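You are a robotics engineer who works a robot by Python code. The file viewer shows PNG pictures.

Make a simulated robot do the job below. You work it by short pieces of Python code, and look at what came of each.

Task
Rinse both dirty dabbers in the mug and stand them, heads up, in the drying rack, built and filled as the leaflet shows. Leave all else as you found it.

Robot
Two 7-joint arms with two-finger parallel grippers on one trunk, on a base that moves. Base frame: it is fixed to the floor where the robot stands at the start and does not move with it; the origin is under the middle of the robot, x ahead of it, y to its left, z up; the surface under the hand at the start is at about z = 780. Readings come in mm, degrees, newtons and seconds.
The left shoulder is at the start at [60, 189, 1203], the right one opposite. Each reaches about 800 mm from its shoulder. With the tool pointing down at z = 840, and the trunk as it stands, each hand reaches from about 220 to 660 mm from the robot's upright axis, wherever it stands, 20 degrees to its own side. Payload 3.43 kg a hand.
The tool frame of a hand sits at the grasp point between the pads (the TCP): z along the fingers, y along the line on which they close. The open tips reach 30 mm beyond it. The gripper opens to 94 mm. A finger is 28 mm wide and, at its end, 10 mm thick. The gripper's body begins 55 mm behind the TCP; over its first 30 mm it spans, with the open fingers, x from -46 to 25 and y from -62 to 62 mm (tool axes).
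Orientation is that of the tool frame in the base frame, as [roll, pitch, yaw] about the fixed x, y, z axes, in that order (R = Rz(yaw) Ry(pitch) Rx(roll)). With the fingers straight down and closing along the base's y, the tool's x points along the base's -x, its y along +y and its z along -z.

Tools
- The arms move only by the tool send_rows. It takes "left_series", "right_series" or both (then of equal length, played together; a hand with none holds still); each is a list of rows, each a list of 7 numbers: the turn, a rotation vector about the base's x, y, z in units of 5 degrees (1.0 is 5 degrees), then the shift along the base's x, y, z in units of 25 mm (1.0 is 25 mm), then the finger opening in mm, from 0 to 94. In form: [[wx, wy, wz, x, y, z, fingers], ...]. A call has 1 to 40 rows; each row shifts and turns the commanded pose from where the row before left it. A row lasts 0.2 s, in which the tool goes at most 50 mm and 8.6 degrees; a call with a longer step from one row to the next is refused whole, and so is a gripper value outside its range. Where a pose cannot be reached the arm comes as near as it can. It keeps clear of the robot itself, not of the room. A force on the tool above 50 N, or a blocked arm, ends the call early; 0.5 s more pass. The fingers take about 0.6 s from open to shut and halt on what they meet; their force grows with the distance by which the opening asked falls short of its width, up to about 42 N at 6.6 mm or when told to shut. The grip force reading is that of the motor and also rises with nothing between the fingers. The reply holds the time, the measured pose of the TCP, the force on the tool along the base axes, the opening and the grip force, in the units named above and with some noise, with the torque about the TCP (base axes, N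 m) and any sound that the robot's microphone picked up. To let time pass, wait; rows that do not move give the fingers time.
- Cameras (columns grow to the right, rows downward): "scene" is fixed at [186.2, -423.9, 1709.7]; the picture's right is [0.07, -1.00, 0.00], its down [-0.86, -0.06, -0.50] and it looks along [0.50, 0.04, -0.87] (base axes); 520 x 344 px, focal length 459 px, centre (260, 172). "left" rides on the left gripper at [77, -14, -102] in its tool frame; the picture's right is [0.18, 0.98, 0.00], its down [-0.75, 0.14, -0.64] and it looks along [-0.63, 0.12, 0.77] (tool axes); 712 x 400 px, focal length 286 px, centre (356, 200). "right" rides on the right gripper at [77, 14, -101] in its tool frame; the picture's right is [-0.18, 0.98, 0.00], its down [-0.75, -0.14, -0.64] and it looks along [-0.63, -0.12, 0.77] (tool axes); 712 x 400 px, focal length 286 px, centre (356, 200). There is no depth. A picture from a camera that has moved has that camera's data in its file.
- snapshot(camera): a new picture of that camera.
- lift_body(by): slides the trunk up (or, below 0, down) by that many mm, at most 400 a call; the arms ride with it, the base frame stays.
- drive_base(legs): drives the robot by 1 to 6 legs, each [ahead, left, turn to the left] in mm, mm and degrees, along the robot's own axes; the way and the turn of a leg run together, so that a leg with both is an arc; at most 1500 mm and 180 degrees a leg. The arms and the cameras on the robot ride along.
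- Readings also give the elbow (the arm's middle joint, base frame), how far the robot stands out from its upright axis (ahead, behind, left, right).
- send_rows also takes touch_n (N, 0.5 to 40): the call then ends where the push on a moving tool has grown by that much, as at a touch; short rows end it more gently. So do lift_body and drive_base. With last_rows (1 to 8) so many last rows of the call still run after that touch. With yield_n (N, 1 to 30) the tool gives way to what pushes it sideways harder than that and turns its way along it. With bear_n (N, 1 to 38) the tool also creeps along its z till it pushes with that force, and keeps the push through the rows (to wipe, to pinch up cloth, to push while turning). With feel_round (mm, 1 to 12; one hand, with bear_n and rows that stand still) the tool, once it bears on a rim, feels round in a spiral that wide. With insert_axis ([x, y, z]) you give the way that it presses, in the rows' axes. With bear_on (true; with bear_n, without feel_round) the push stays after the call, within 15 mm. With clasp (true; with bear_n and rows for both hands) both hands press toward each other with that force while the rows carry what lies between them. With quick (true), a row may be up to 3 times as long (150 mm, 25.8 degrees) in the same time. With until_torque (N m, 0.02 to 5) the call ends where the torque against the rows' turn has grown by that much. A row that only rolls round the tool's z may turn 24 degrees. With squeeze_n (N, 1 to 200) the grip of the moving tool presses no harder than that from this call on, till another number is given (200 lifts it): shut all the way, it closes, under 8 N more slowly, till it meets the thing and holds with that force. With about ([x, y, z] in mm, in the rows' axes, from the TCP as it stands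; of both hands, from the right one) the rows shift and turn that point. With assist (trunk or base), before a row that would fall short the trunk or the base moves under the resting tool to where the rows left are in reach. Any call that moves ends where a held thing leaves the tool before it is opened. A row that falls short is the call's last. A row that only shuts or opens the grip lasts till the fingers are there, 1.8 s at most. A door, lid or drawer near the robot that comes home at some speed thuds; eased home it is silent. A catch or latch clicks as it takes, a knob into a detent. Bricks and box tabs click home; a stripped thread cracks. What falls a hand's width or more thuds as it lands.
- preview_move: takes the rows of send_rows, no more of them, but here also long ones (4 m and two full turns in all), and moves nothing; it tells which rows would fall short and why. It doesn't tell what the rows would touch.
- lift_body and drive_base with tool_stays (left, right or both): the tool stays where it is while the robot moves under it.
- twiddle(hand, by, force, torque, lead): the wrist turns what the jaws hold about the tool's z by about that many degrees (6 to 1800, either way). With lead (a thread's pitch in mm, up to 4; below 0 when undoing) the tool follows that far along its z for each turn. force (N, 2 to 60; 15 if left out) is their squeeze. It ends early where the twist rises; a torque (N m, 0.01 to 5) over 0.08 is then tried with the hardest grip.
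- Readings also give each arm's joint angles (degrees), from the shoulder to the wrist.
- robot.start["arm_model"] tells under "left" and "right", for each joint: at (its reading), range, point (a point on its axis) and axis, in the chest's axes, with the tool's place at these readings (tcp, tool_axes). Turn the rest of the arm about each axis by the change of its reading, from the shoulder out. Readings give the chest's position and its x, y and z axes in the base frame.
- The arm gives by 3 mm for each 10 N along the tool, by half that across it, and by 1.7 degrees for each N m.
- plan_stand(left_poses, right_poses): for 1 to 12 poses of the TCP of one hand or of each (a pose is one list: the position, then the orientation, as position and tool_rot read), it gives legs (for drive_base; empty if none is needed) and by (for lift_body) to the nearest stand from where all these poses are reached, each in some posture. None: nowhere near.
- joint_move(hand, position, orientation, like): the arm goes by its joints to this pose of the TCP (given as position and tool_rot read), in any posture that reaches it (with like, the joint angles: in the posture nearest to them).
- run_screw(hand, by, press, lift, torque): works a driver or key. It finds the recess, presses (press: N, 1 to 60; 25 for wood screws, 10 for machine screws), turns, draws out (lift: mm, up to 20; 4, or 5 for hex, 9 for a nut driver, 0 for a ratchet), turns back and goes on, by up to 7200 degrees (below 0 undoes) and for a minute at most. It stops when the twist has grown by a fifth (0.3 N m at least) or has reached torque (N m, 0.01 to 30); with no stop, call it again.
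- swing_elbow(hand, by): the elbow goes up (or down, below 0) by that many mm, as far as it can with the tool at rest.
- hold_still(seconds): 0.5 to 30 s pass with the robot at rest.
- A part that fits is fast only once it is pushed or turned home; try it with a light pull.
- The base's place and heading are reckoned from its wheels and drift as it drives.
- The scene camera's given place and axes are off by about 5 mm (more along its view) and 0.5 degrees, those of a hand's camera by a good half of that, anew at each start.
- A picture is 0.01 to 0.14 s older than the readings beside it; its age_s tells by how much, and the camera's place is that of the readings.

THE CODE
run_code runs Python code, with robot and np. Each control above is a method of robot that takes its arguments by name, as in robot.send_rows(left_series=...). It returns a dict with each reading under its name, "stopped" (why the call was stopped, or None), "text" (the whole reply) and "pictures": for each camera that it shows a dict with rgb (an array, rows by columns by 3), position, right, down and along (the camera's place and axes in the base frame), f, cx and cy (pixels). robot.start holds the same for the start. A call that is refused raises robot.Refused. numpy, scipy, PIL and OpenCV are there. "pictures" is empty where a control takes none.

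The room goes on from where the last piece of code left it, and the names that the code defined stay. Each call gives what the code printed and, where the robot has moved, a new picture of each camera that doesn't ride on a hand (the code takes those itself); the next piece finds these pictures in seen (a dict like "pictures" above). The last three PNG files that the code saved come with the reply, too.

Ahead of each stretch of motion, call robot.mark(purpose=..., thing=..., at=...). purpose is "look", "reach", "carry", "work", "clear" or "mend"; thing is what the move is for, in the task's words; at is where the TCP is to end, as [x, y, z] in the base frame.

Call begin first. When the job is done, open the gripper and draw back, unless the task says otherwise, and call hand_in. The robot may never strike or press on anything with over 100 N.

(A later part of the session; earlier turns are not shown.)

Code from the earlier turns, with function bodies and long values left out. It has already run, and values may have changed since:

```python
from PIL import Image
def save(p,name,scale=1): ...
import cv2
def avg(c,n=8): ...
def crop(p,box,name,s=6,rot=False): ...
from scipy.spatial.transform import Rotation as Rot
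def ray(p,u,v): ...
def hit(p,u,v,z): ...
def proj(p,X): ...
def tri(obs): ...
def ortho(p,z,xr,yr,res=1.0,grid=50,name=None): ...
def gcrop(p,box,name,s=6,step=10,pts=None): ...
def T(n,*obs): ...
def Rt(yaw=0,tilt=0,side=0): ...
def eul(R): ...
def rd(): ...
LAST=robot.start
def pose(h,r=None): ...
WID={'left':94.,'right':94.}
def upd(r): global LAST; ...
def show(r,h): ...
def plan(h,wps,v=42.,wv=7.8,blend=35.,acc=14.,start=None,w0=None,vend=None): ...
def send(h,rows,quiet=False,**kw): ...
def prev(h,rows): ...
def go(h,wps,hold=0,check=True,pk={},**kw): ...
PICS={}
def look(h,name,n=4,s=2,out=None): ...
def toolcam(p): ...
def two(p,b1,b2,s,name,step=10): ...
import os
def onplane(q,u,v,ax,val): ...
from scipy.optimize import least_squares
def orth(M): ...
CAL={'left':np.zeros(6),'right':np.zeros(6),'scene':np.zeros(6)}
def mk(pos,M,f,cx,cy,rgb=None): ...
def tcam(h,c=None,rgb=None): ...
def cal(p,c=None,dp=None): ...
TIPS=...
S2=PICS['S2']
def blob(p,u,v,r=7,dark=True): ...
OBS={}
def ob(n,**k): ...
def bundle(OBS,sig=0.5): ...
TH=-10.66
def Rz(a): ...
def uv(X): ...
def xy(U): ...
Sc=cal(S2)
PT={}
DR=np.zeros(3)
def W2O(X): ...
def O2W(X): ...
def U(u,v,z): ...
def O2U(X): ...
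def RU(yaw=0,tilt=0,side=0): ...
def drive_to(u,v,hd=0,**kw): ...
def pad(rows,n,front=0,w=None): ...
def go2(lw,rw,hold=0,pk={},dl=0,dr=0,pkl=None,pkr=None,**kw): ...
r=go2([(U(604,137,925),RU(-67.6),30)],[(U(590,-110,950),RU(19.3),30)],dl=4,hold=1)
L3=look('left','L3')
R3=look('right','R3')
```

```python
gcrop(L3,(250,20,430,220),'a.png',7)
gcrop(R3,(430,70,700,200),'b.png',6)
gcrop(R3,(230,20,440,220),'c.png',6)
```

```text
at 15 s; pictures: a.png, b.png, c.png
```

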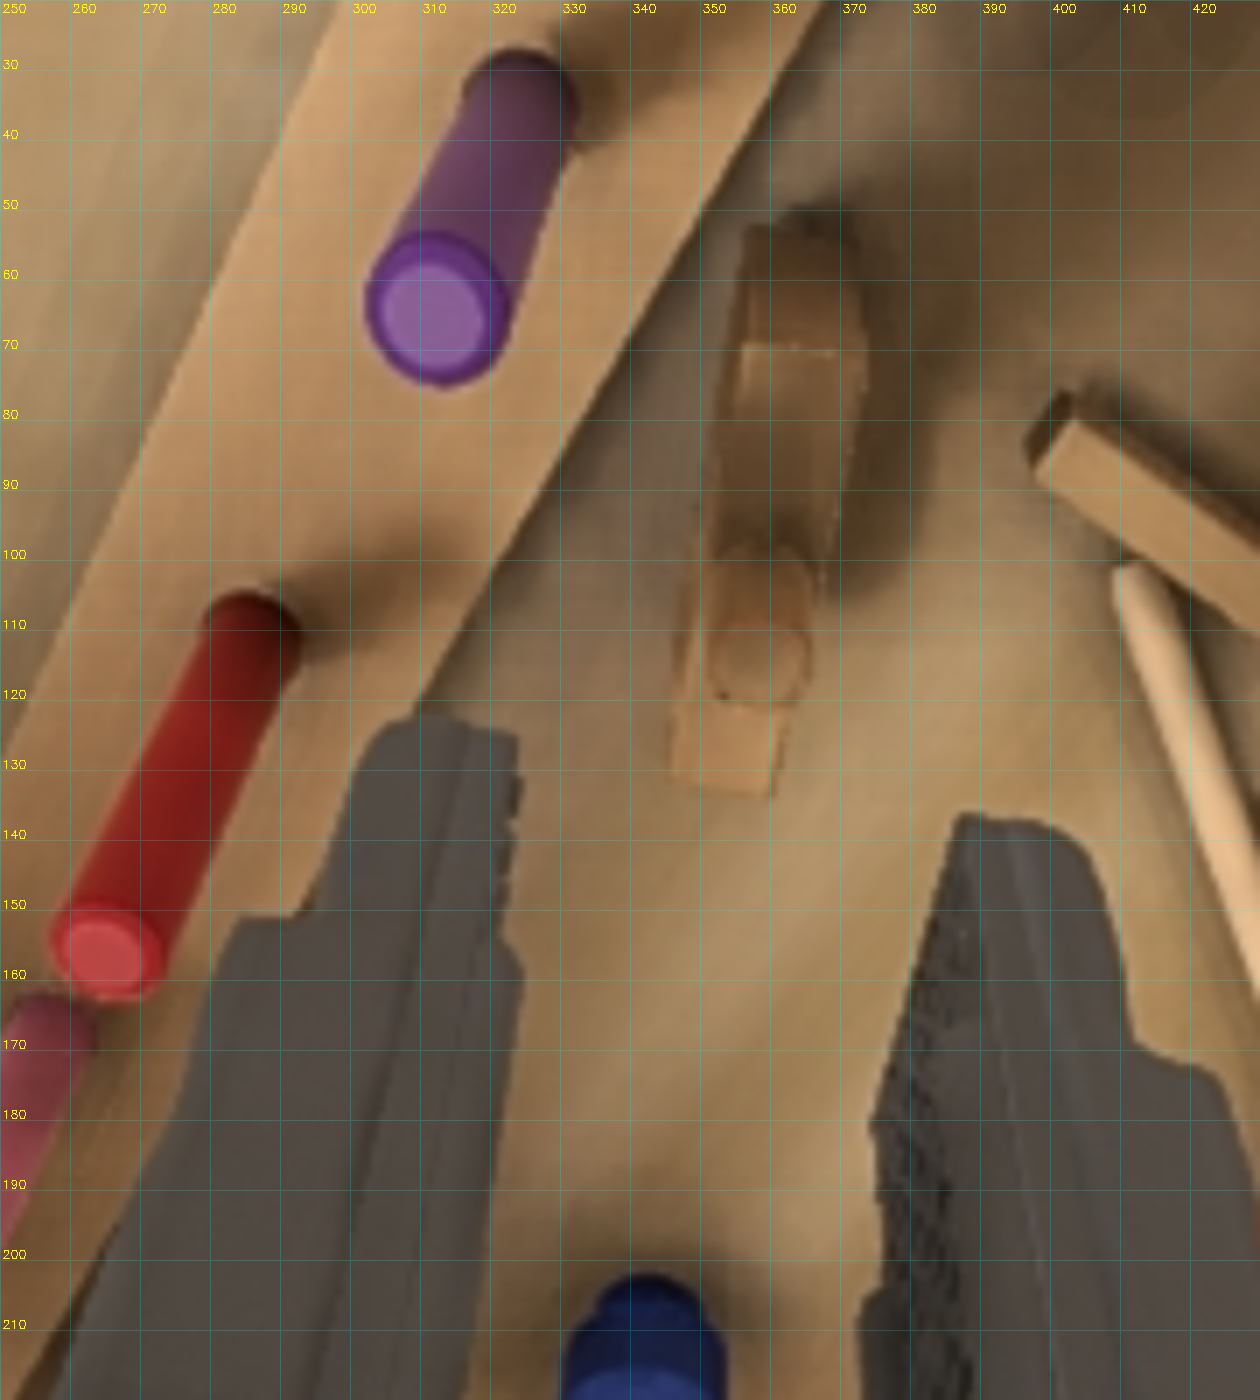

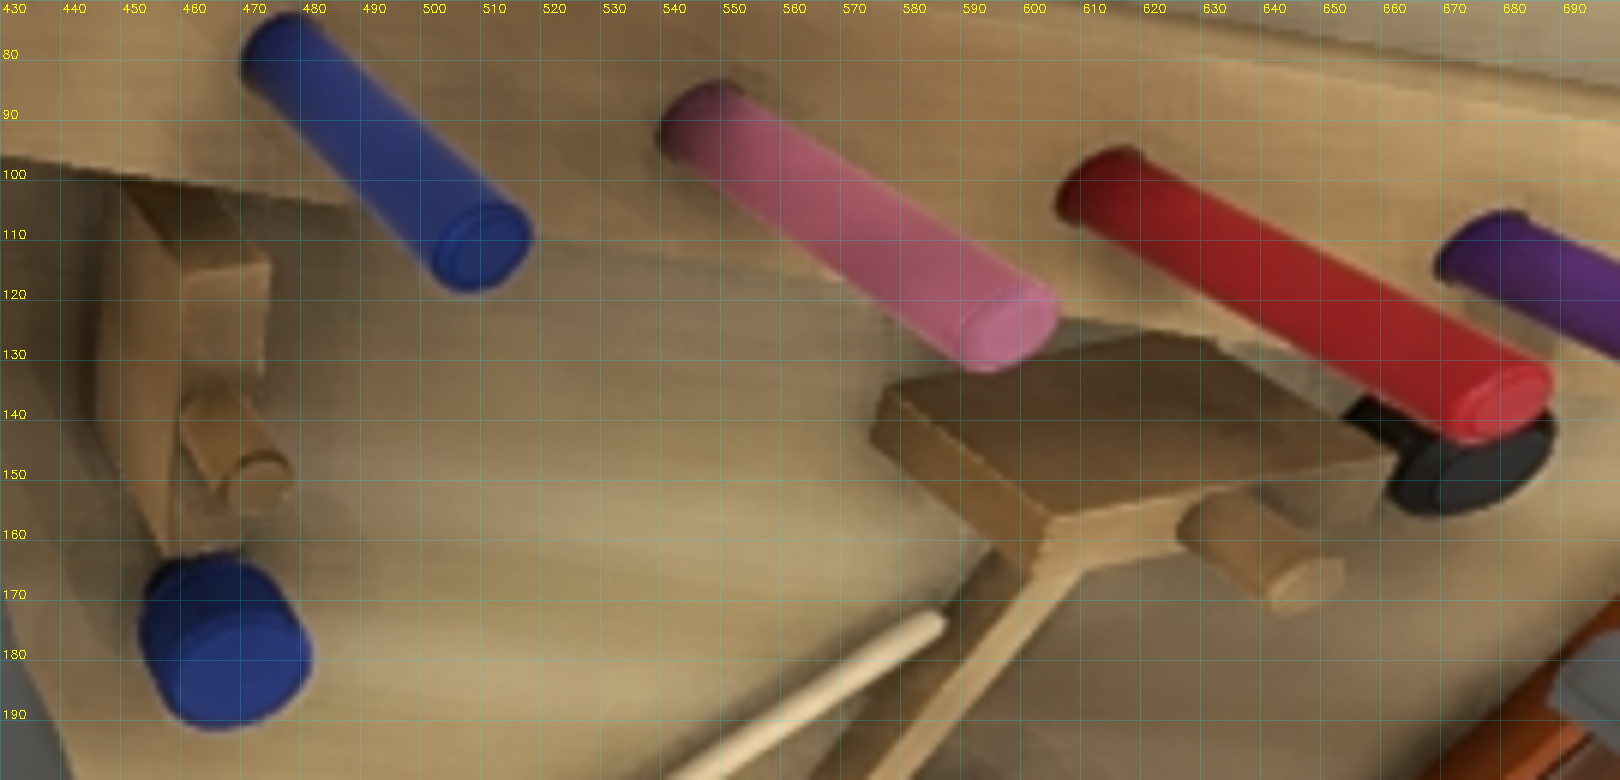

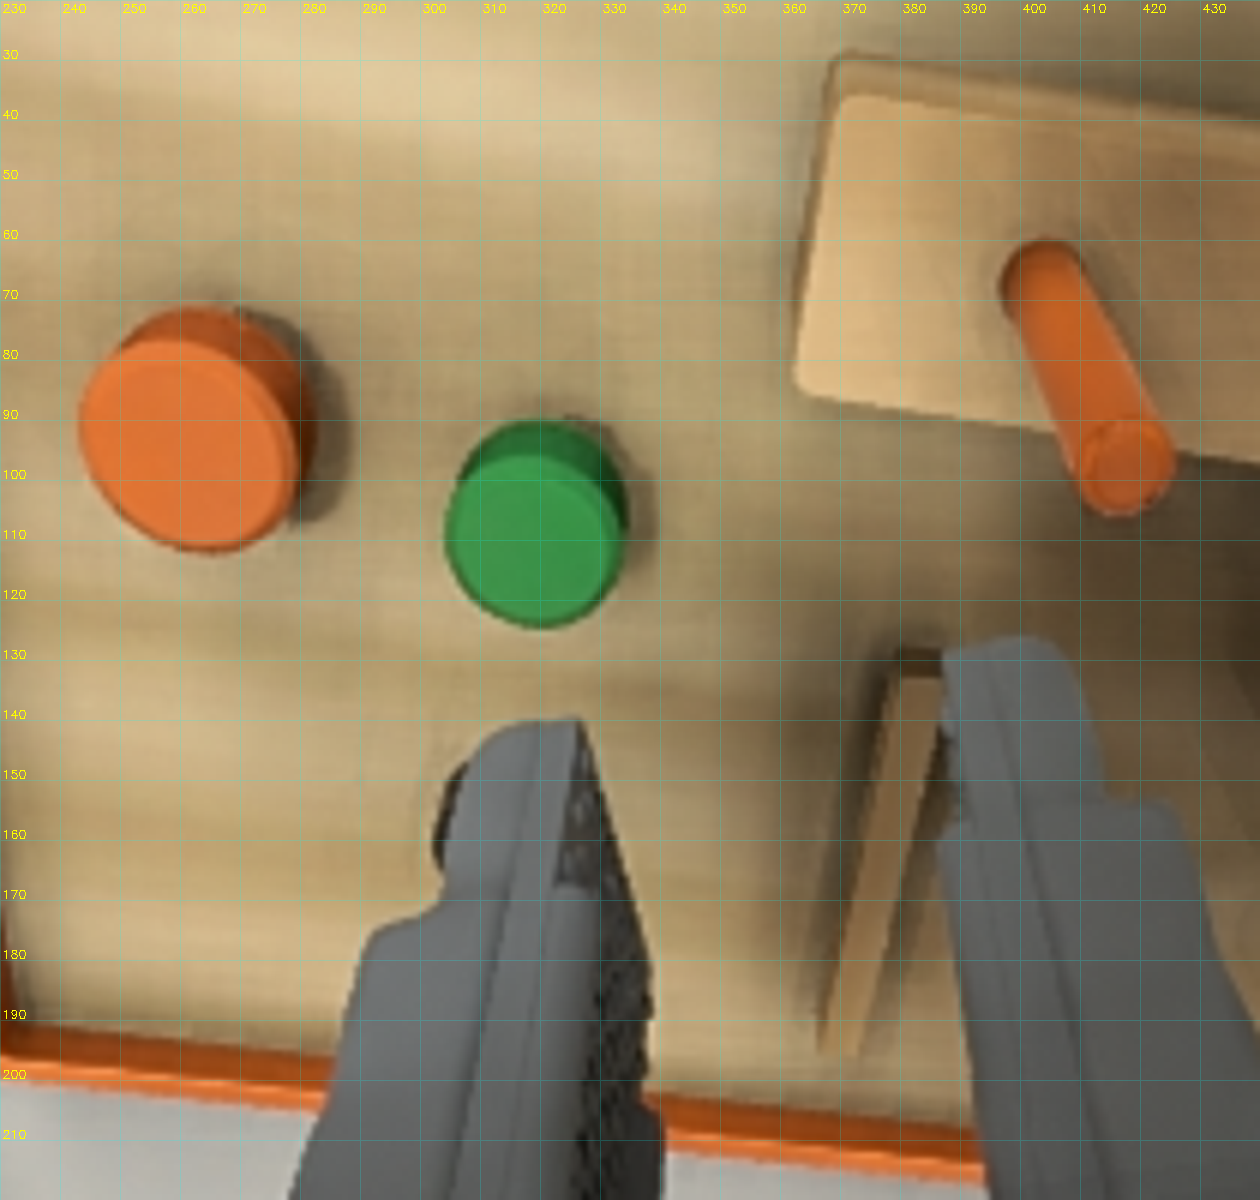

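```python
TIPS+=[('left',29.8,1,-1,324,125),('left',29.8,1,1,386.5,136),('left',29.8,-1,1,374,181),('right',29.8,1,-1,326.8,139.7),('right',29.8,-1,-1,339,183.5),('right',29.8,1,1,387,128)]
L3['stand']=1;R3['stand']=1
ob('purpS',L3=(311.9,65.3));ob('redS',L3=(264.7,157),R3=(681,137.5),S0=(63.5,191.5));ob('pinkS',R3=(598.7,125));ob('blueS',R3=(510.5,112));ob('orangeS',R3=(418,99.3))
ob('orangeH',R3=(261.3,94.3),S0=(211.3,222.3));ob('greenH',R3=(319,110.3));ob('blueH',R3=(468.3,182),L3=(342,224),S0=(130.3,176))
ob('pegA',L3=(358.3,114.8),R3=(647.7,167.7),S0=(62,179.3));ob('pegB',R3=(472.7,151))
ob('A_nl',L3=(355.9,69),R3=(663,145.7));ob('A_nr',L3=(345.4,131.5),R3=(605.5,156.5),S0=(75,183));ob('A_fr',L3=(360.5,133.8),R3=(601.7,166.3))
ob('A_nl_b',L3=(356.5,52),R3=(629,125.5))
ob('pinkH',L3=(129,180));ob('redH',L3=(495,108),R3=(596,221),S0=(66,147.3))
def wcam(q,d):
    R=Rz(-d[2]);q=dict(q);q['position']=R@(q['position']-[d[0],d[1],0])
    for k in ['right','down','along']: q[k]=R@q[k]
    return q
def bundle(OBS,sig=0.5):
    names=list(OBS);allv={v for o in OBS.values() for v in o};views=sorted(v for v in allv if 'hand' in PICS[v])
    st=sorted({PICS[v].get('stand',0) for v in allv}-{0})
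    X0=np.array([tri([(cal(PICS[v]),*uv_) for v,uv_ in OBS[n].items()])[0] for n in names])
    n1=20+6*len(views);n2=n1+3*len(st)
    def unpack(x): return {'left':x[:6],'right':x[6:12],'scene':x[12:18]},x[18:20],dict(zip(views,x[20:n1].reshape(-1,6))),dict(zip(st,x[n1:n2].reshape(-1,3))),x[n2:].reshape(-1,3)
    def res(x):
        C,a,D,S,X=unpack(x);out=[]
        cams={v:wcam(cal(PICS[v],C[PICS[v].get('hand','scene')],D.get(v)),S.get(PICS[v].get('stand',0),np.zeros(3))) for v in allv}
        for n,P_ in zip(names,X):
            for v,uv_ in OBS[n].items(): out+=list((proj(cams[v],P_)-uv_)/(sig*(0.6 if v[0]=='S' else 1)))
        for h,w,sx,sy,u,v in TIPS: out+=list((proj(tcam(h,C[h]),[sx*a[0],sy*(w/2+a[1]),30])-[u,v])/0.5)
        for h in ['left','right']: out+=list(C[h]/[2,2,2,.3,.3,.3])
        out+=list(C['scene']/[6,6,8,.6,.6,.6])
        for v in views: out+=list(D[v]/[.7,.7,.7,.12,.12,.12])
        return np.array(out)
    x0=np.r_[CAL['left'],CAL['right'],CAL['scene'],13.4,0,np.zeros(n2-20),X0.ravel()]
    s=least_squares(res,x0,loss='soft_l1');C,a,D,S,X=unpack(s.x)
    print('rms',np.sqrt(np.mean(s.fun**2)),'a',a);print(C);print(D);print(S)
    print([np.round(proj(tcam(h,C[h]),[sx*a[0],sy*(w/2+a[1]),30])-[u,v],1).tolist() for h,w,sx,sy,u,v in TIPS])
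    return C,D,S,dict(zip(names,X))
C,D,S,X=bundle(OBS)
for k in X: print(k,uv(X[k]),end='; ')
CAL.update(C);DR=S[1].copy()
```

```text
rms 0.6228176035192337 a [13.8  0.8]
{'left': array([ 1.09,  2.18,  1.55,  0.03, -0.5 , -0.2 ]), 'right': array([ 4.12, -1.74, -3.59, -0.16,  0.01,  0.24]), 'scene': array([-6.27, -3.1 , -9.19, -0.15,  0.04,  0.05])}
{'L0': array([-0.15, -0.  , -0.05,  0.05, -0.01, -0.04]), 'L3': array([-0.01, -0.  , -0.45, -0.04,  0.02,  0.02]), 'R0': array([ 0.29,  0.05,  0.18,  0.02, -0.04,  0.03]), 'R1': array([ 0.09, -0.14, -0.02, -0.  ,  0.02,  0.08]), 'R2': array([-0.15,  0.12,  0.05, -0.01, -0.02, -0.06]), 'R3': array([ 0.01,  0.  ,  0.31,  0.03,  0.02, -0.02])}
{1: array([ 0.26,  1.05, -0.11])}
[[-0.2, -0.2], [0.0, 0.1], [0.1, 0.3], [0.2, -0.3], [0.1, 0.1], [-0.3, 1.2], [0.2, -0.4], [-0.3, 0.7], [0.1, -0.1], [0.1, -0.1], [0.1, -1.3], [0.1, -0.2], [-0.2, -1.9], [-0.2, 1.0]]
s0 [ 364.95 -124.26  796.63]; s1 [365.17 -86.32 796.74]; s2 [365.83 -46.52 795.98]; s3 [366.44  -6.22 795.2 ]; s4 [366.79  33.79 795.16]; s5 [367.1   73.48 795.55]; s6 [367.33 113.4  795.72]; s7 [367.77 153.32 795.68]; s8 [367.97 193.2  795.88]; s9 [368.3  231.1  795.86]; pinkH [471.03 -43.8  813.72]; purpH [507.77 218.61 813.5 ]; greenS [565.22 220.78 881.73]; greenSb [565.31 219.92 818.35]; orangeS [565.89 -79.11 881.85]; orangeSb [565.66 -78.97 818.36]; blueS [565.67 -19.27 881.34]; pinkS [565.13  40.56 881.77]; purpS [564.95 160.38 882.44]; dab1 [ 473.21 -101.16  797.33]; holdb [ 549.83 -108.01  787.57]; holdt [ 549.57 -108.4   816.85]; knobB [ 671.01 -146.37  803.6 ]; greenH [ 610.8  -142.22  814.74]; pegB [611.39 -14.41 849.81]; b1 [ 408.65 -642.58  801.91]; b2 [ 402.   -681.7   802.54]; b3 [ 396.19 -721.15  802.51]; sl_fl [ 391.55 -594.94  803.41]; sl_fr [ 390.33 -607.27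  801.57]; sl_bl [ 437.53 -601.59  803.08]; sl_br [ 436.45 -614.64  801.82]; b_fl_b [ 367.73 -577.87  782.68]; b_fl_t [ 367.79 -577.34  803.66]; b_bl_t [ 465.37 -592.38  803.74]; leafR [ 684.18 -700.5   783.96]; leafL [ 664.63 -279.62  778.34]; redS [565.09 100.09 882.54]; orangeH [ 604.81 -190.74  813.05]; blueH [665.6   16.71 813.24]; pegA [604.77 139.81 849.52]; A_nl [590.83 158.26 831.8 ]; A_nr [608.65 116.89 831.12]; A_fr [618.97 121.43 830.66]; A_nl_b [590.88 158.81 790.85]; redH [698.49 188.87 812.25];
at 15 s; pictures: none, as the robot has not moved
```

```python
def grip(h,w=0,n=1,**kw):
    return send(h,[[0,0,0,0,0,0,w]]*n,**kw)
t=np.array([np.cos(np.radians(-66.7)),np.sin(np.radians(-66.7))])
c=np.array([604.9,139.8])+2*t
robot.mark(purpose='reach',thing='left rack post',at=U(*c,848.5).tolist())
rows=plan('left',[(U(*c,895),RU(-66.7),21),(U(*c,848.5),None,21)],v=22,acc=8,vend=5,blend=10)
r=send('left',rows+[[0,0,0,0,0,0,21]])
L4=look('left','L4');gcrop(L4,(250,20,450,260),'L4.png',5)
```

```text
t 17.4 stop: None | pos [619.9, 23.6, 847.4] rot [179.8, -0.1, 102.7] F [-0.2, -1.1, 2.9] T [-0.02, 0.02, -0.02] w 20.1 g 0.0 J [-11.3, 55.8, 21.8, 80.5, -0.3, 21.8, -55.3]
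    left joints allow a turn about the tool's z of : [110.0, -220.0]
at 17 s; pictures: scene, L4.png
```

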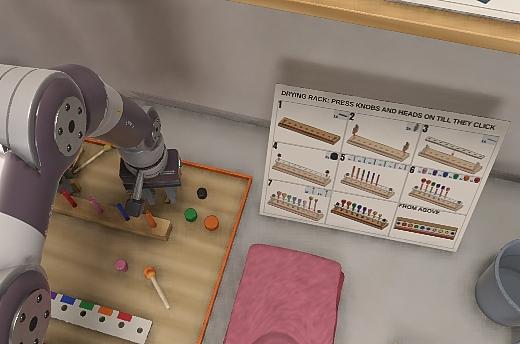

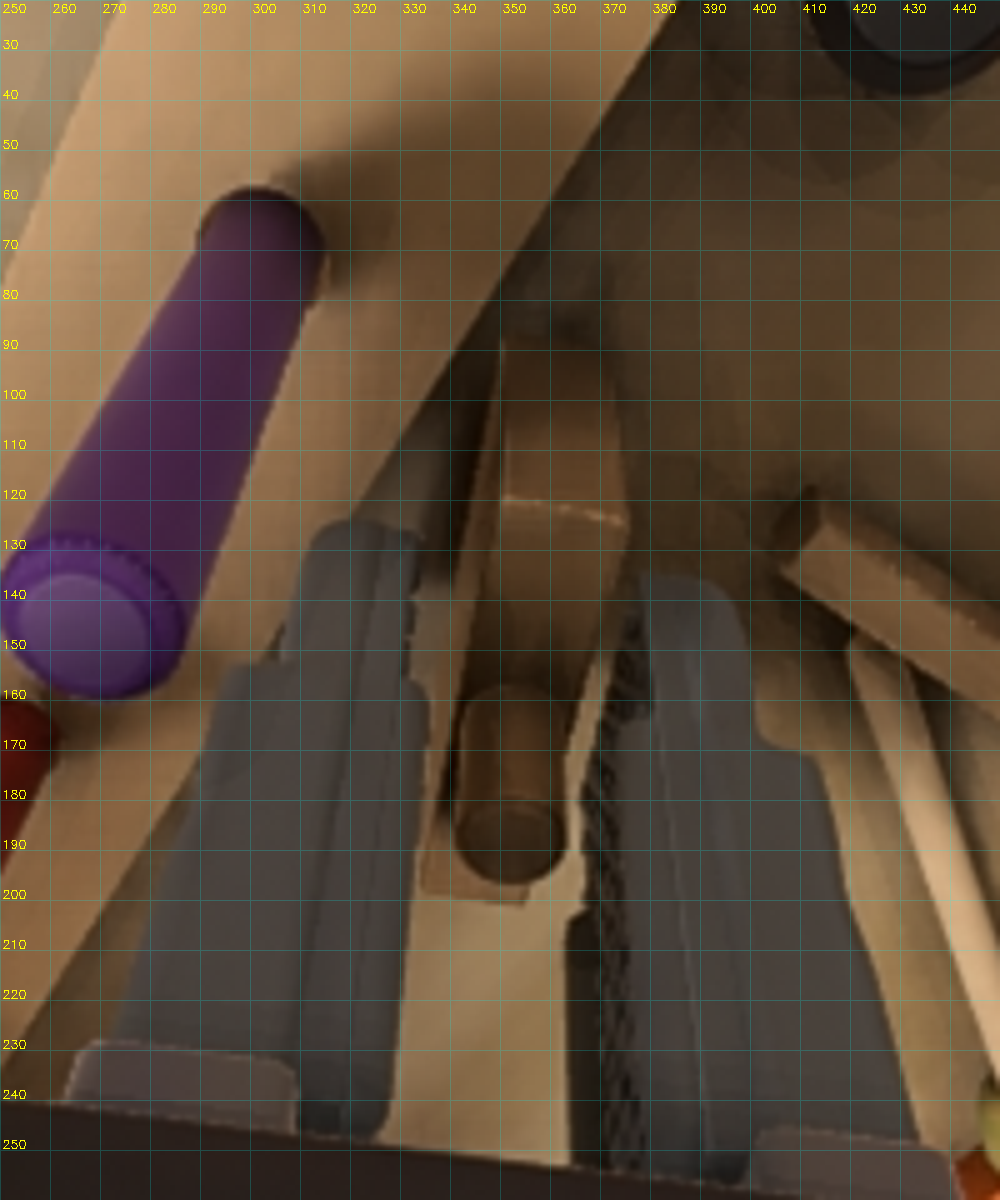

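```python
L4['stand']=1
ob('A_nl',L4=(350.6,119.3));ob('A_nr',L4=(334,198.8));ob('A_fr',L4=(355,201));ob('pegA',L4=(352,189));ob('purpS',L4=(266.3,145.7));ob('A_fl',L4=(375.8,124),L3=(374,70.7))
ob('A_nl_b',L4=(350.5,87))
TIPS+=[('left',20.1,1,-1,334,126.5),('left',20.1,1,1,377.5,134.5)]
C,D,S,X=bundle(OBS);CAL.update(C);DR=S[1].copy()
q=cal(L4,dp=D['L4'])
for k in ['A_nl','A_nr','A_fr','A_fl','pegA','purpS','A_nl_b']: print(k,uv(X[k]),q['R'].T@(W2O(X[k])-q['tcp']))
zt=X['greenSb'][2];print(zt,q['tcp'])
for u,v in [(320,122),(350,74),(383,22)]:
    P_=hit(q,u,v,zt);print(O2U(P_),q['R'].T@(P_-q['tcp']))
```

```text
rms 0.6215252744720382 a [13.81  0.83]
{'left': array([ 0.94,  2.12,  1.39,  0.04, -0.42, -0.24]), 'right': array([ 4.16, -1.76, -3.7 , -0.16,  0.02,  0.23]), 'scene': array([-6.32, -3.  , -9.09, -0.16,  0.04,  0.07])}
{'L0': array([-0.14,  0.02, -0.  ,  0.05, -0.01, -0.05]), 'L3': array([-0.14,  0.26, -0.24, -0.07,  0.02,  0.02]), 'L4': array([ 0.16, -0.4 , -0.17,  0.03,  0.  ,  0.01]), 'R0': array([ 0.27,  0.05,  0.15,  0.01, -0.03,  0.04]), 'R1': array([ 0.1 , -0.16, -0.02, -0.01,  0.02,  0.08]), 'R2': array([-0.15,  0.13,  0.04, -0.01, -0.02, -0.06]), 'R3': array([-0.02,  0.11,  0.29,  0.04,  0.03, -0.02])}
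{1: array([ 0.25,  1.09, -0.11])}
[[-0.2, -0.2], [0.0, 0.1], [0.1, 0.3], [0.2, -0.2], [0.1, 0.1], [-0.3, 1.1], [0.2, -0.4], [-0.3, 0.8], [0.1, -0.1], [0.2, -0.0], [0.1, -1.2], [0.0, -0.2], [-0.2, -1.9], [-0.2, 1.0], [-0.0, 0.2], [-0.2, -0.2]]
A_nl [590.92 158.94 831.44] [25.11 -4.55 16.36]
A_nr [608.44 116.91 831.3 ] [-20.41  -5.2   16.44]
A_fr [618.79 121.52 830.76] [-20.31   6.12  17.02]
A_fl [600.39 164.44 834.08] [26.4   6.33 13.75]
pegA [604.7  139.89 849.75] [ 2.18  0.56 -1.97]
purpS [564.69 160.47 882.26] [ 37.02 -27.85 -34.52]
A_nl_b [590.56 158.83 790.94] [25.11 -5.05 56.86]
818.3256992240276 [620.38  23.24 847.78]
[582.69 144.61 818.33] [ 15.22 -17.84  29.42]
[582.46 171.16 818.33] [39.68 -7.49 29.48]
[582.41 194.47 818.33] [61.08  1.75 29.53]
at 17 s; pictures: none, as the robot has not moved
```

```python
r=grip('left',0)
L5=look('left','L5');os.remove('L5.png')
robot.mark(purpose='carry',thing='left rack post',at=U(570,230,970).tolist())
p,R=pose('left')
r=go2([(p+[0,0,95],None,0),(U(570,230,970),RU(-8.5),0)],[(U(611.4,-14.4,925),RU(19.3),28)],dr=6,hold=1,pkl=dict(acc=9,blend=15))
R4=look('right','R4');R4['stand']=1;gcrop(R4,(260,20,460,220),'R4.png',6)
L6=look('left','L6');gcrop(L6,(270,60,430,240),'L6.png',6)
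```

```text
t 17.9 stop: None | pos [619.6, 23.4, 847.1] rot [179.9, -0.2, 102.7] F [-0.4, 0.4, 2.6] T [0.04, 0.02, 0.02] w 10.5 g 41.9 J [-11.4, 55.9, 21.7, 80.4, -0.4, 22.0, -55.2]
    left_mean force : [-0.33, 0.05, 2.56]
    right_mean force : [0.06, 0.2, 0.15]
    left joints allow a turn about the tool's z of : [110.0, -220.0]
t 21.2 stop: None | pos [604.3, 122.7, 969.1] rot [-179.9, 0.4, 160.3] F [0.1, 0.4, -0.5] T [0.01, -0.01, -0.01] w 10.5 g 41.9 J [1.5, 31.4, 23.0, 99.2, 0.4, 26.0, -11.2]
    left joints allow a turn about the tool's z of : [160.0, -180.0]
    right joints allow a turn about the tool's z of : [170.0, -170.0]
t 21.2 stop: None | pos [598.2, -126.0, 926.5] rot [-179.9, -0.1, -171.8] F [-0.2, 0.6, -0.7] T [0.0, -0.03, 0.0] w 28.1 g 0.1 J [-18.6, 46.6, 19.5, 82.1, -0.3, 31.8, 0.1]
    left joints allow a turn about the tool's z of : [160.0, -180.0]
    right joints allow a turn about the tool's z of : [170.0, -170.0]
at 21 s; pictures: scene, R4.png, L6.png
```

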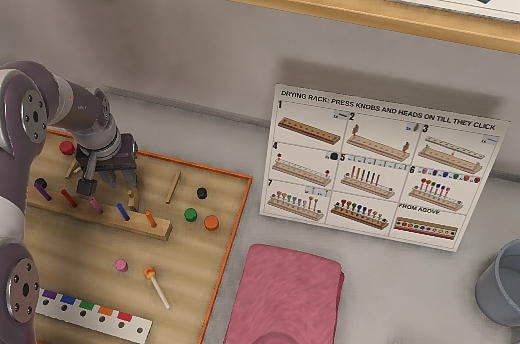

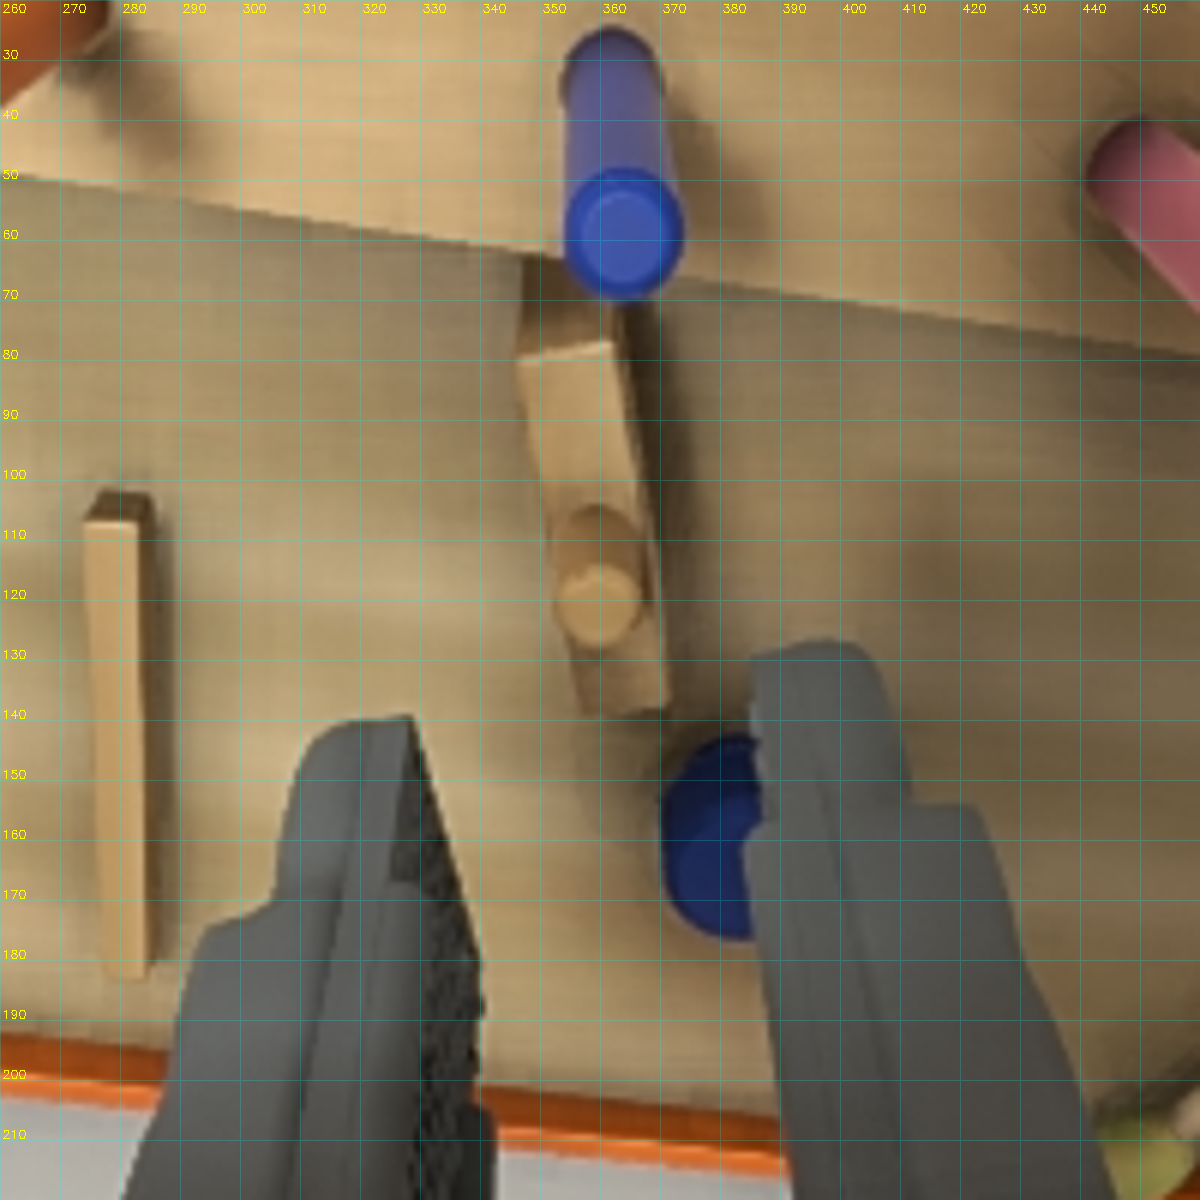

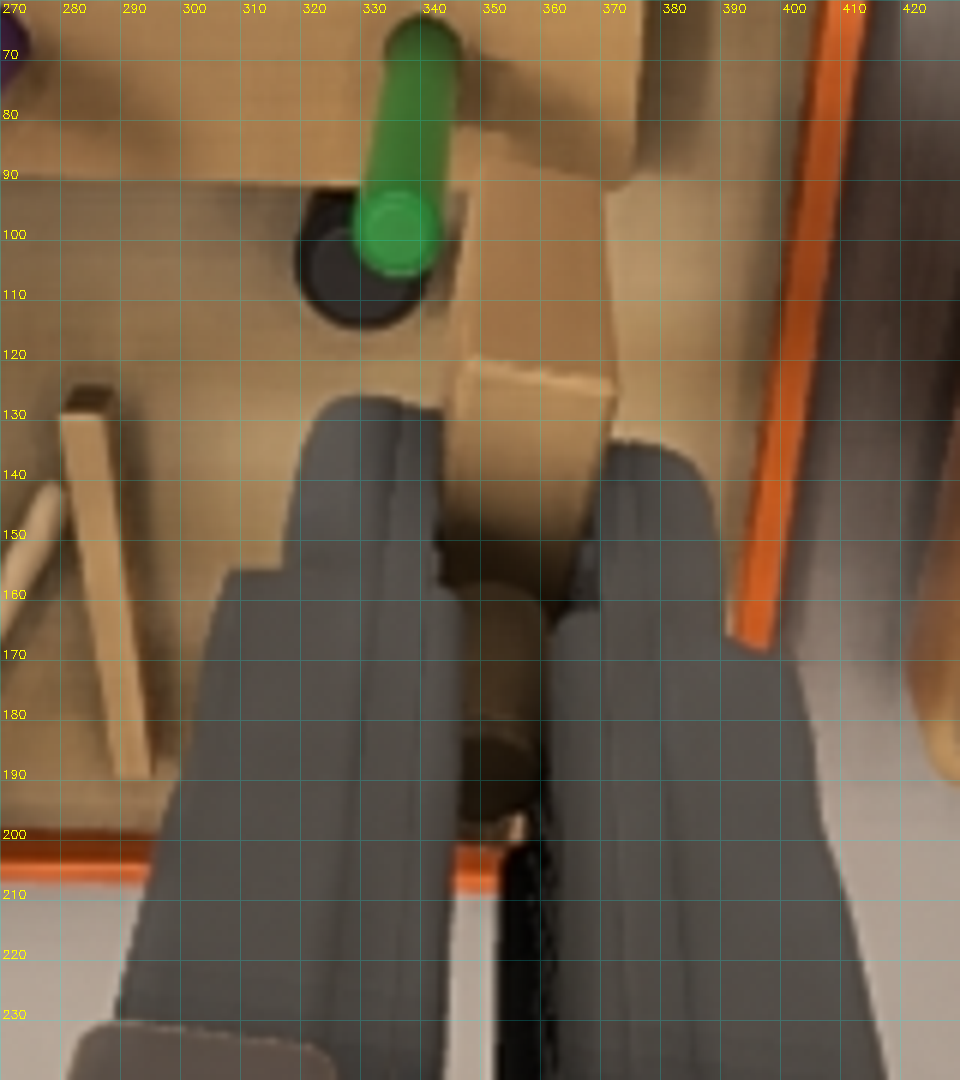

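```python
q=cal(R4)
cs=np.array([hit(q,u,v,831.3) for u,v in [(346,79.5),(362,76.8),(371.5,137.7),(357.3,139.6)]])
print([O2U(c) for c in cs],O2U(hit(q,359.7,121,849.7)))
c=cs.mean(0);d=(cs[2]+cs[3]-cs[0]-cs[1])/2;yaw=np.degrees(np.arctan2(d[1],d[0]));print(c,yaw,np.linalg.norm(d),q['tcp'])
robot.mark(purpose='reach',thing='right rack post',at=[c[0],c[1],849])
rows=plan('right',[([c[0],c[1],895],Rt(yaw),22),([c[0],c[1],849],None,22)],v=22,acc=8,vend=5,blend=10)
r=send('right',rows+[[0,0,0,0,0,0,22]])
if r['stopped'] is None and abs(r['right_wrist_force'][2])<5:
    r=grip('right',0)
    R5=look('right','R5');os.remove('R5.png')
    robot.mark(purpose='carry',thing='right rack post',at=U(570,-150,970).tolist())
    p,R=pose('right')
    r=go('right',[(p+[0,0,95],None,0),(U(570,-150,970),RU(-8.5),0)],hold=1,pk=dict(acc=9,blend=15))
    R6=look('right','R6');gcrop(R6,(280,60,440,240),'R6.png',6)
```

```text
[array([591.06, -25.07, 831.3 ]), array([587.79, -14.65, 831.3 ]), array([631.27,  -0.37, 831.3 ]), array([634.43, -10.99, 831.3 ])] [610.85 -12.9  849.7 ]
[ 598.23 -125.69  831.3 ] 7.315657514922671 45.68267966729951 [ 597.39 -125.41  926.89]
t 23.1 stop: None | pos [596.3, -126.0, 849.5] rot [-179.8, -0.3, -172.6] F [0.4, 0.4, -0.5] T [0.0, -0.04, -0.02] w 21.3 g 0.1 J [-18.6, 58.0, 21.1, 74.9, -0.5, 26.3, 1.2]
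    right joints allow a turn about the tool's z of : [170.0, -170.0]
t 23.9 stop: None | pos [597.4, -126.4, 849.2] rot [-180.0, -0.2, -172.6] F [0.5, -0.6, 0.4] T [-0.03, 0.04, 0.01] w 10.5 g 42.4 J [-18.6, 58.0, 21.1, 74.8, 0.0, 26.2, 0.7]
    left_mean force : [-0.11, 0.14, -0.34]
    right_mean force : [-0.22, -0.28, 0.14]
    right joints allow a turn about the tool's z of : [170.0, -170.0]
t 26.6 stop: None | pos [531.9, -252.2, 970.8] rot [-179.9, 0.2, 160.8] F [0.1, -0.3, -0.2] T [-0.01, 0.0, 0.01] w 10.5 g 42.3 J [-1.0, 30.1, 25.0, 98.5, -0.3, 26.1, 10.0]
    right joints allow a turn about the tool's z of : [160.0, -180.0]
at 27 s; pictures: scene, R6.png
```

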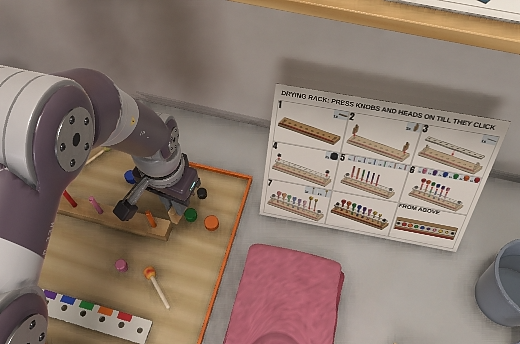

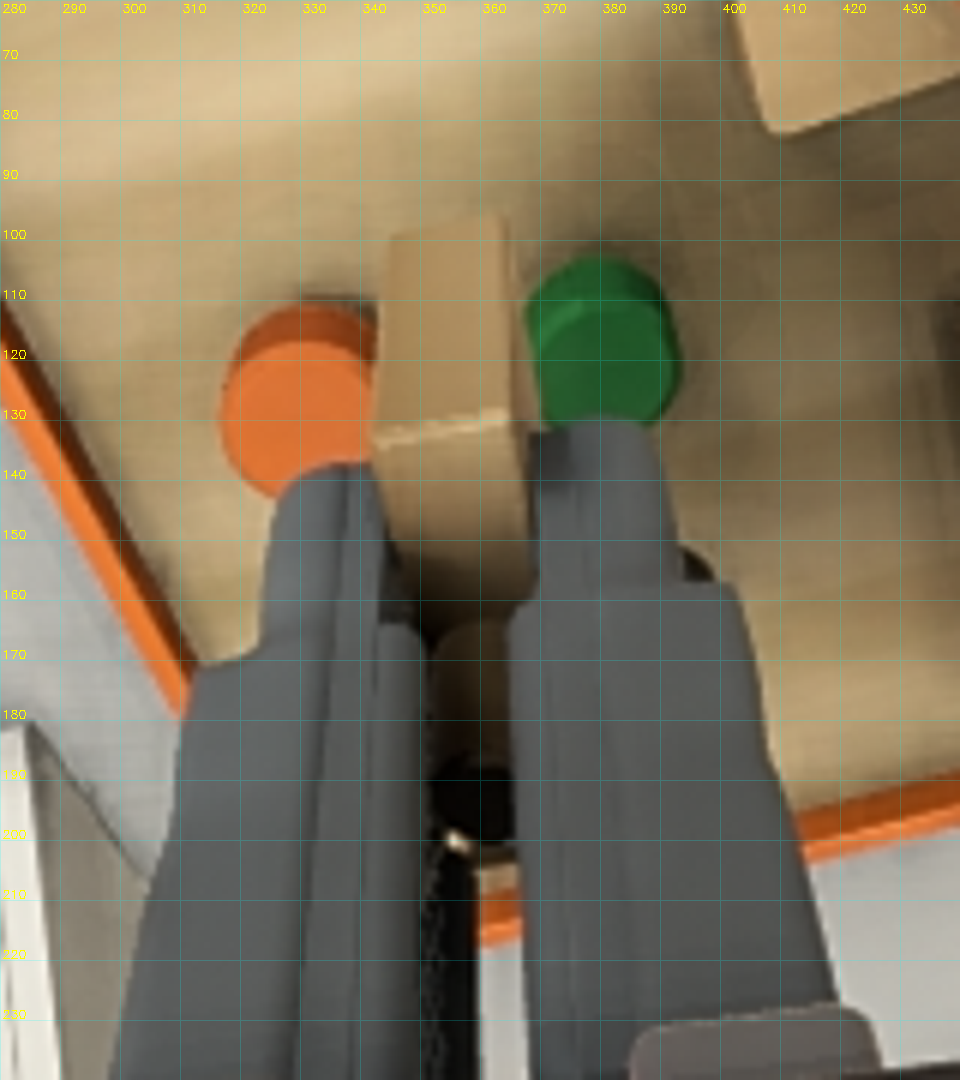

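```python
robot.mark(purpose='carry',thing='rack posts',at=U(385,-590,970).tolist())
r=drive_to(-55,-785)
L7=look('left','L7');R7=look('right','R7')
print(r['left_position'],r['right_position'])
```

```text
drive None t 30.9 [ -55.96 -790.07    0.  ] 0.2732484338267804 {} w 10.5 10.5
[273.6, -650.3, 970.1] [200.7, -1024.5, 970.5]
at 31 s; pictures: scene, L7.png, R7.png
```

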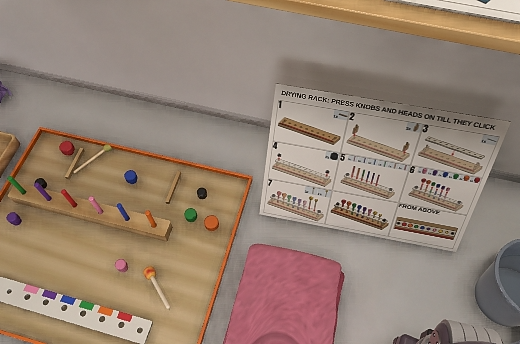

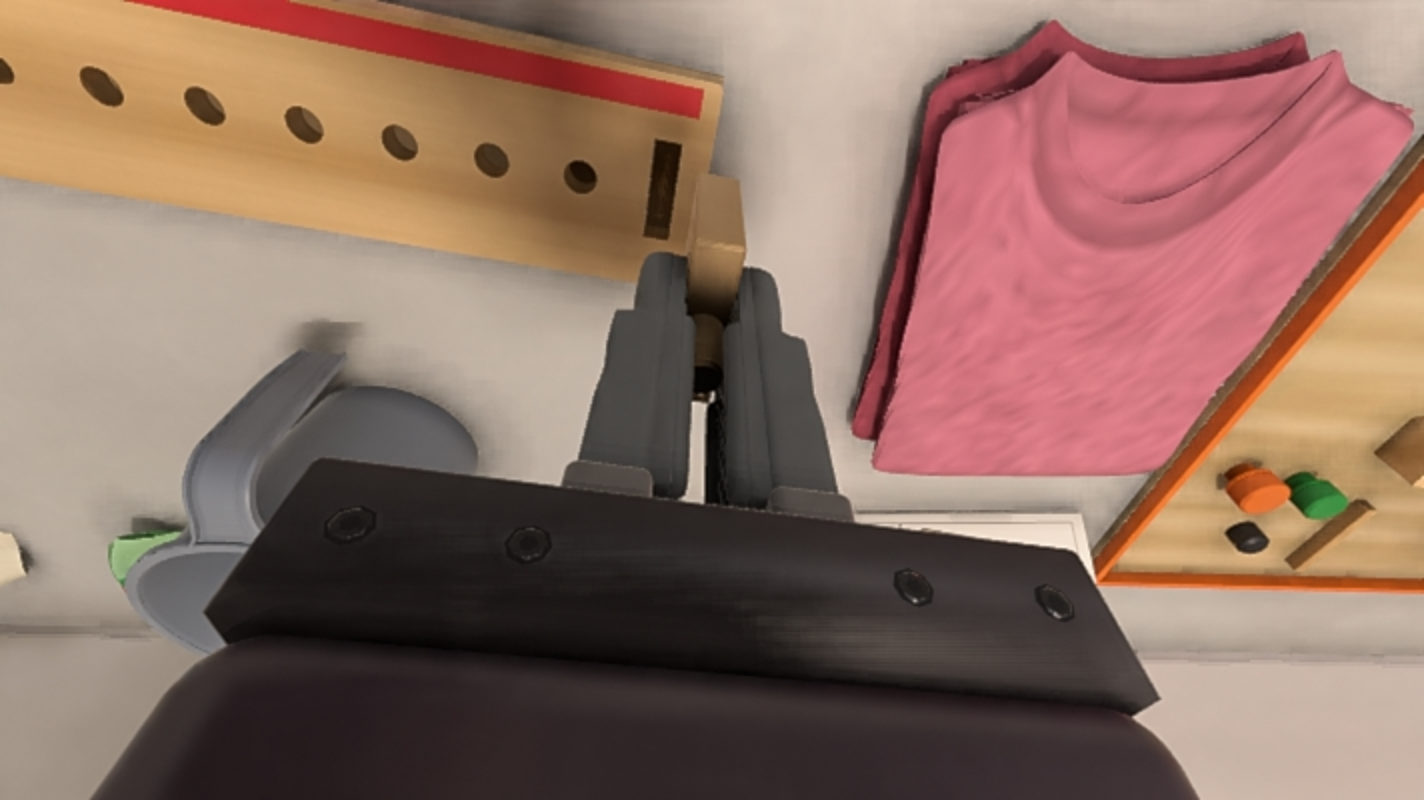

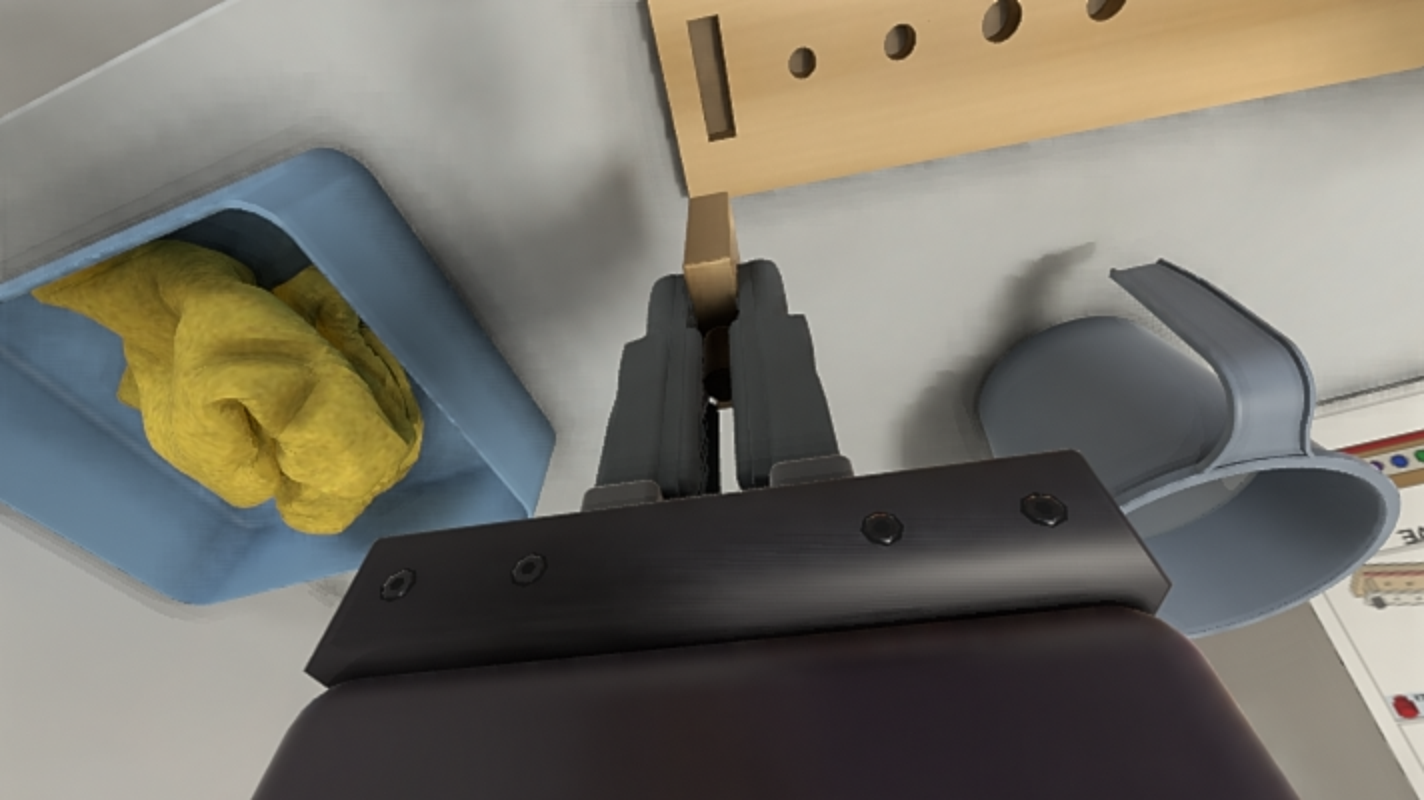

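```python
from scipy import ndimage as ni
def boxpts(x,y,z): return np.array([[a,b,c] for a in x for b in y for c in z],float)
def handmask(h,w,extra=()):
    t=tcam(h);m=np.zeros((400,712),np.uint8)
    B=[]
    for s in (-1,1):
        B+=[boxpts((-15,15),(s*(w/2-1),s*(w/2+12)),(10,31.5)),boxpts((-15,15),(s*(w/2-3),s*(w/2+20)),(-50,16)),boxpts((-18,20),(s*(w/2),s*(w/2+26)),(-60,-42))]
    for b in list(B)+list(extra):
        cv2.fillConvexPoly(m,cv2.convexHull(np.round(proj(t,b)).astype(np.int32)),1)
    poly=np.array([[0,400],[122,400],[148,335],[186,266],[540,222],[590,290],[640,400]]) if h=='right' else np.array([[42,400],[100,305],[156,227],[540,272],[584,350],[604,400]])
    cv2.fillPoly(m,[poly.astype(np.int32)],1)
    return ni.binary_dilation(m,iterations=2)
def circ(c,r,n=24,a0=0,a1=360,R=np.eye(3)):
    a=np.radians(np.linspace(a0,a1,n,endpoint=(a1-a0)<360))
    return np.asarray(c)+(r*np.c_[np.cos(a),np.sin(a),0*a])@R.T,np.c_[-np.sin(a),np.cos(a),0*a]@R.T
def seg(a,b,n=10,m=.1):
    a=np.asarray(a,float);b=np.asarray(b,float);t=np.linspace(m,1-m,n)[:,None]
    return a+t*(b-a),np.tile((b-a)/np.linalg.norm(b-a),(n,1))
def rect(c,lx,ly,nx=10,ny=4):
    c=np.asarray(c,float);P_=[c+[sx*lx/2,sy*ly/2,0] for sx,sy in[(-1,-1),(1,-1),(1,1),(-1,1)]]
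    return [seg(P_[i],P_[(i+1)%4],nx if i%2==0 else ny,.08 if i%2==0 else .2) for i in range(4)]
def sil(cam,a,b,r,n=10,m=.05):
    a=np.asarray(a,float);b=np.asarray(b,float);ax=(b-a)/np.linalg.norm(b-a)
    d=cam['position']-a;d=d-ax*(d@ax);D_=np.linalg.norm(d);e1=d/D_;e2=np.cross(ax,e1);cs=r/D_;sn=np.sqrt(1-cs*cs)
    return [seg(a+r*(cs*e1+s*sn*e2),b+r*(cs*e1+s*sn*e2),n,m) for s in(-1,1)]
def xf(prims,R,t): return [(P_@R.T+t,T_@R.T) for P_,T_ in prims]
def cat(prims): return np.vstack([p[0] for p in prims]),np.vstack([p[1] for p in prims])
def fit(cams,model,x0,sig=None,rs=(6,3,2,1.5),thr=3.,verbose=True):
    """model(x,cam)->prims ; sig: prior sigma per param"""
    x0=np.array(x0,float);x=x0.copy();sig=np.array(sig if sig is not None else [50]*len(x0),float)
    ims=[ni.gaussian_filter(c['rgb'].astype(float),(.5,.5,0)) for c in cams]
    for r in rs:
        data=[]
        for c,im in zip(cams,ims):
            P_,T_=cat(model(x,c));a=proj(c,P_);b=proj(c,P_+.1*T_);t=b-a;t/=np.linalg.norm(t,axis=1)[:,None]+1e-12;n=np.c_[-t[:,1],t[:,0]]
            H,W=im.shape[:2];ok=(a[:,0]>3)&(a[:,0]<W-3)&(a[:,1]>3)&(a[:,1]<H-3)&((P_-c['position'])@c['along']>0)
            if c.get('mask') is not None: ok&=~c['mask'][np.clip(a[:,1].astype(int),0,H-1),np.clip(a[:,0].astype(int),0,W-1)]
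            s=np.arange(-r-1,r+1.01,.25);pr=0
            for o in(-.7,0,.7):
                Q=a[:,None]+s[None,:,None]*n[:,None]+o*t[:,None]-.5
                pr=pr+np.stack([ni.map_coordinates(im[...,k],[Q[...,1],Q[...,0]],order=1,mode='nearest') for k in range(3)],-1)/3
            g=np.linalg.norm(pr[:,4:]-pr[:,:-4],axis=2);ss=s[2:-2]
            k=np.argmax(g*np.exp(-.5*(ss/(r*1.2))**2),1);i=np.arange(len(k))
            gm=g[i,k];ok&=(gm>thr)&(k>0)&(k<len(ss)-1)
            wt=np.clip(g-.6*gm[:,None],0,None)*(np.abs(ss[None]-ss[k][:,None])<=1.5);e=(wt*ss).sum(1)/(wt.sum(1)+1e-9)
            data.append((ok,a+e[:,None]*n,n,np.clip(gm/20,.3,1)))
        def res(x):
            o=[(((proj(c,cat(model(x,c))[0])-q)*n).sum(1)*w)[ok]/.3 for c,(ok,q,n,w) in zip(cams,data)]
            return np.r_[np.concatenate(o),(x-x0)/sig]
        s_=least_squares(res,x,loss='cauchy',f_scale=max(1,r/2));x=s_.x
    f=s_.fun[:-len(x)]*.3
    if verbose: print('fit',x,'n',len(f),'med',round(np.median(np.abs(f)),2),'inl',round(np.mean(np.abs(f)<.6),2))
    return x
def ov(c,prims,box=None,s=5,marg=15,col=(0,255,0)):
    a=proj(c,cat(prims)[0]);H,W=c['rgb'].shape[:2]
    if box is None:
        k=(a[:,0]>0)&(a[:,0]<W)&(a[:,1]>0)&(a[:,1]<H);lo=a[k].min(0)-marg;hi=a[k].max(0)+marg
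        box=(int(max(0,lo[0])),int(max(0,lo[1])),int(min(W,hi[0])),int(min(H,hi[1])))
    im=Image.fromarray(c['rgb']).crop(box);im=np.array(im.resize((im.width*s,im.height*s),Image.BICUBIC))
    for q in a:
        if np.all(np.abs(q)<3000): cv2.circle(im,(int((q[0]-box[0])*s),int((q[1]-box[1])*s)),1,col,-1)
    return im
def stack(ims,name,ax=0):
    m=max(i.shape[1-ax] for i in ims)
    Image.fromarray(np.concatenate([np.pad(i,[(0,0),(0,m-i.shape[1]),(0,0)] if ax==0 else [(0,m-i.shape[0]),(0,0),(0,0)]) for i in ims],ax)).save(name)
def cm(p,extra=(),**k):
    q=cal(p,**k);q['mask']=handmask(p['hand'],p['w'],extra);return q
POSTBOX=[boxpts((-26,28),(-7,7),(15,65))]
a=cm(L7,POSTBOX);b=cm(R7,POSTBOX)
for u,v in [(332,95),(290.3,88.3),(245.7,80.2),(200,71.3),(152.3,62.3),(102.5,53),(51,43)]: print(hit(a,u,v,803),end=' ')
print()
for u,v in [(356,39),(401,31),(450,20.7),(501,9.5)]: print(hit(b,u,v,803),end=' ')
```

```text
[ 290.6  -673.84  803.  ] [ 279.02 -710.6   803.  ] [ 266.22 -748.43  803.  ] [ 253.08 -785.6   803.  ] [ 240.1  -823.08  803.  ] [ 227.12 -860.8   803.  ] [ 213.94 -898.11  803.  ] 
[  173.35 -1010.01   803.  ] [ 186.97 -974.7   803.  ] [ 200.25 -937.1   803.  ] [ 213.21 -899.4   803.  ]
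at 31 s; pictures: none, as the robot has not moved
```

```python
HY=[140,100,60,20,-20,-60,-100,-140]
G=dict(sy=178.,sl=46.5,sw=12.6,r1=7.,r2=5.5,r3=4.8,L=396.,W=98.)
def basem(g):
    pr=[circ([0,y,0],g['r1'] if i<6 else (g['r2'] if i==6 else g['r3']),20) for i,y in enumerate(HY)]
    for s in(-1,1): pr+=rect([0,s*g['sy'],0],g['sl'],g['sw'])
    e=rect([0,0,0],g['W'],g['L'],12,40);pr+=e[:3]
    return pr
keys=list(G)
def m1(x,c):
    o=x[4:7] if c is b else np.zeros(3)
    return xf(basem(dict(zip(keys,x[7:]))),Rz(x[2]+o[2]),[x[0]+o[0],x[1]+o[1],x[3]])
x=fit([a,b],m1,[232.8,-842.4,-19.2,802.5,0,0,0]+[G[k] for k in keys],sig=[5,5,2,3,2,2,.5]+[3]*8,rs=(4,3,2,1.5,1.5))
G=dict(zip(keys,x[7:]));print(G)
stack([ov(a,m1(x,a),(0,0,380,150),4),ov(b,m1(x,b),(300,0,680,110),4)],'a.png')
```

```text
fit [ 234.04 -843.5   -19.14  801.3     0.08    0.97   -0.16  178.07   46.76   12.47    7.54    6.39    5.68  396.32  100.25] n 333 med 0.08 inl 1.0
{'sy': np.float64(178.07041969945323), 'sl': np.float64(46.75907647402716), 'sw': np.float64(12.470014124282324), 'r1': np.float64(7.53855645873377), 'r2': np.float64(6.390437907801183), 'r3': np.float64(5.677904085723974), 'L': np.float64(396.3214142344957), 'W': np.float64(100.24713712023208)}
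at 31 s; pictures: a.png
```

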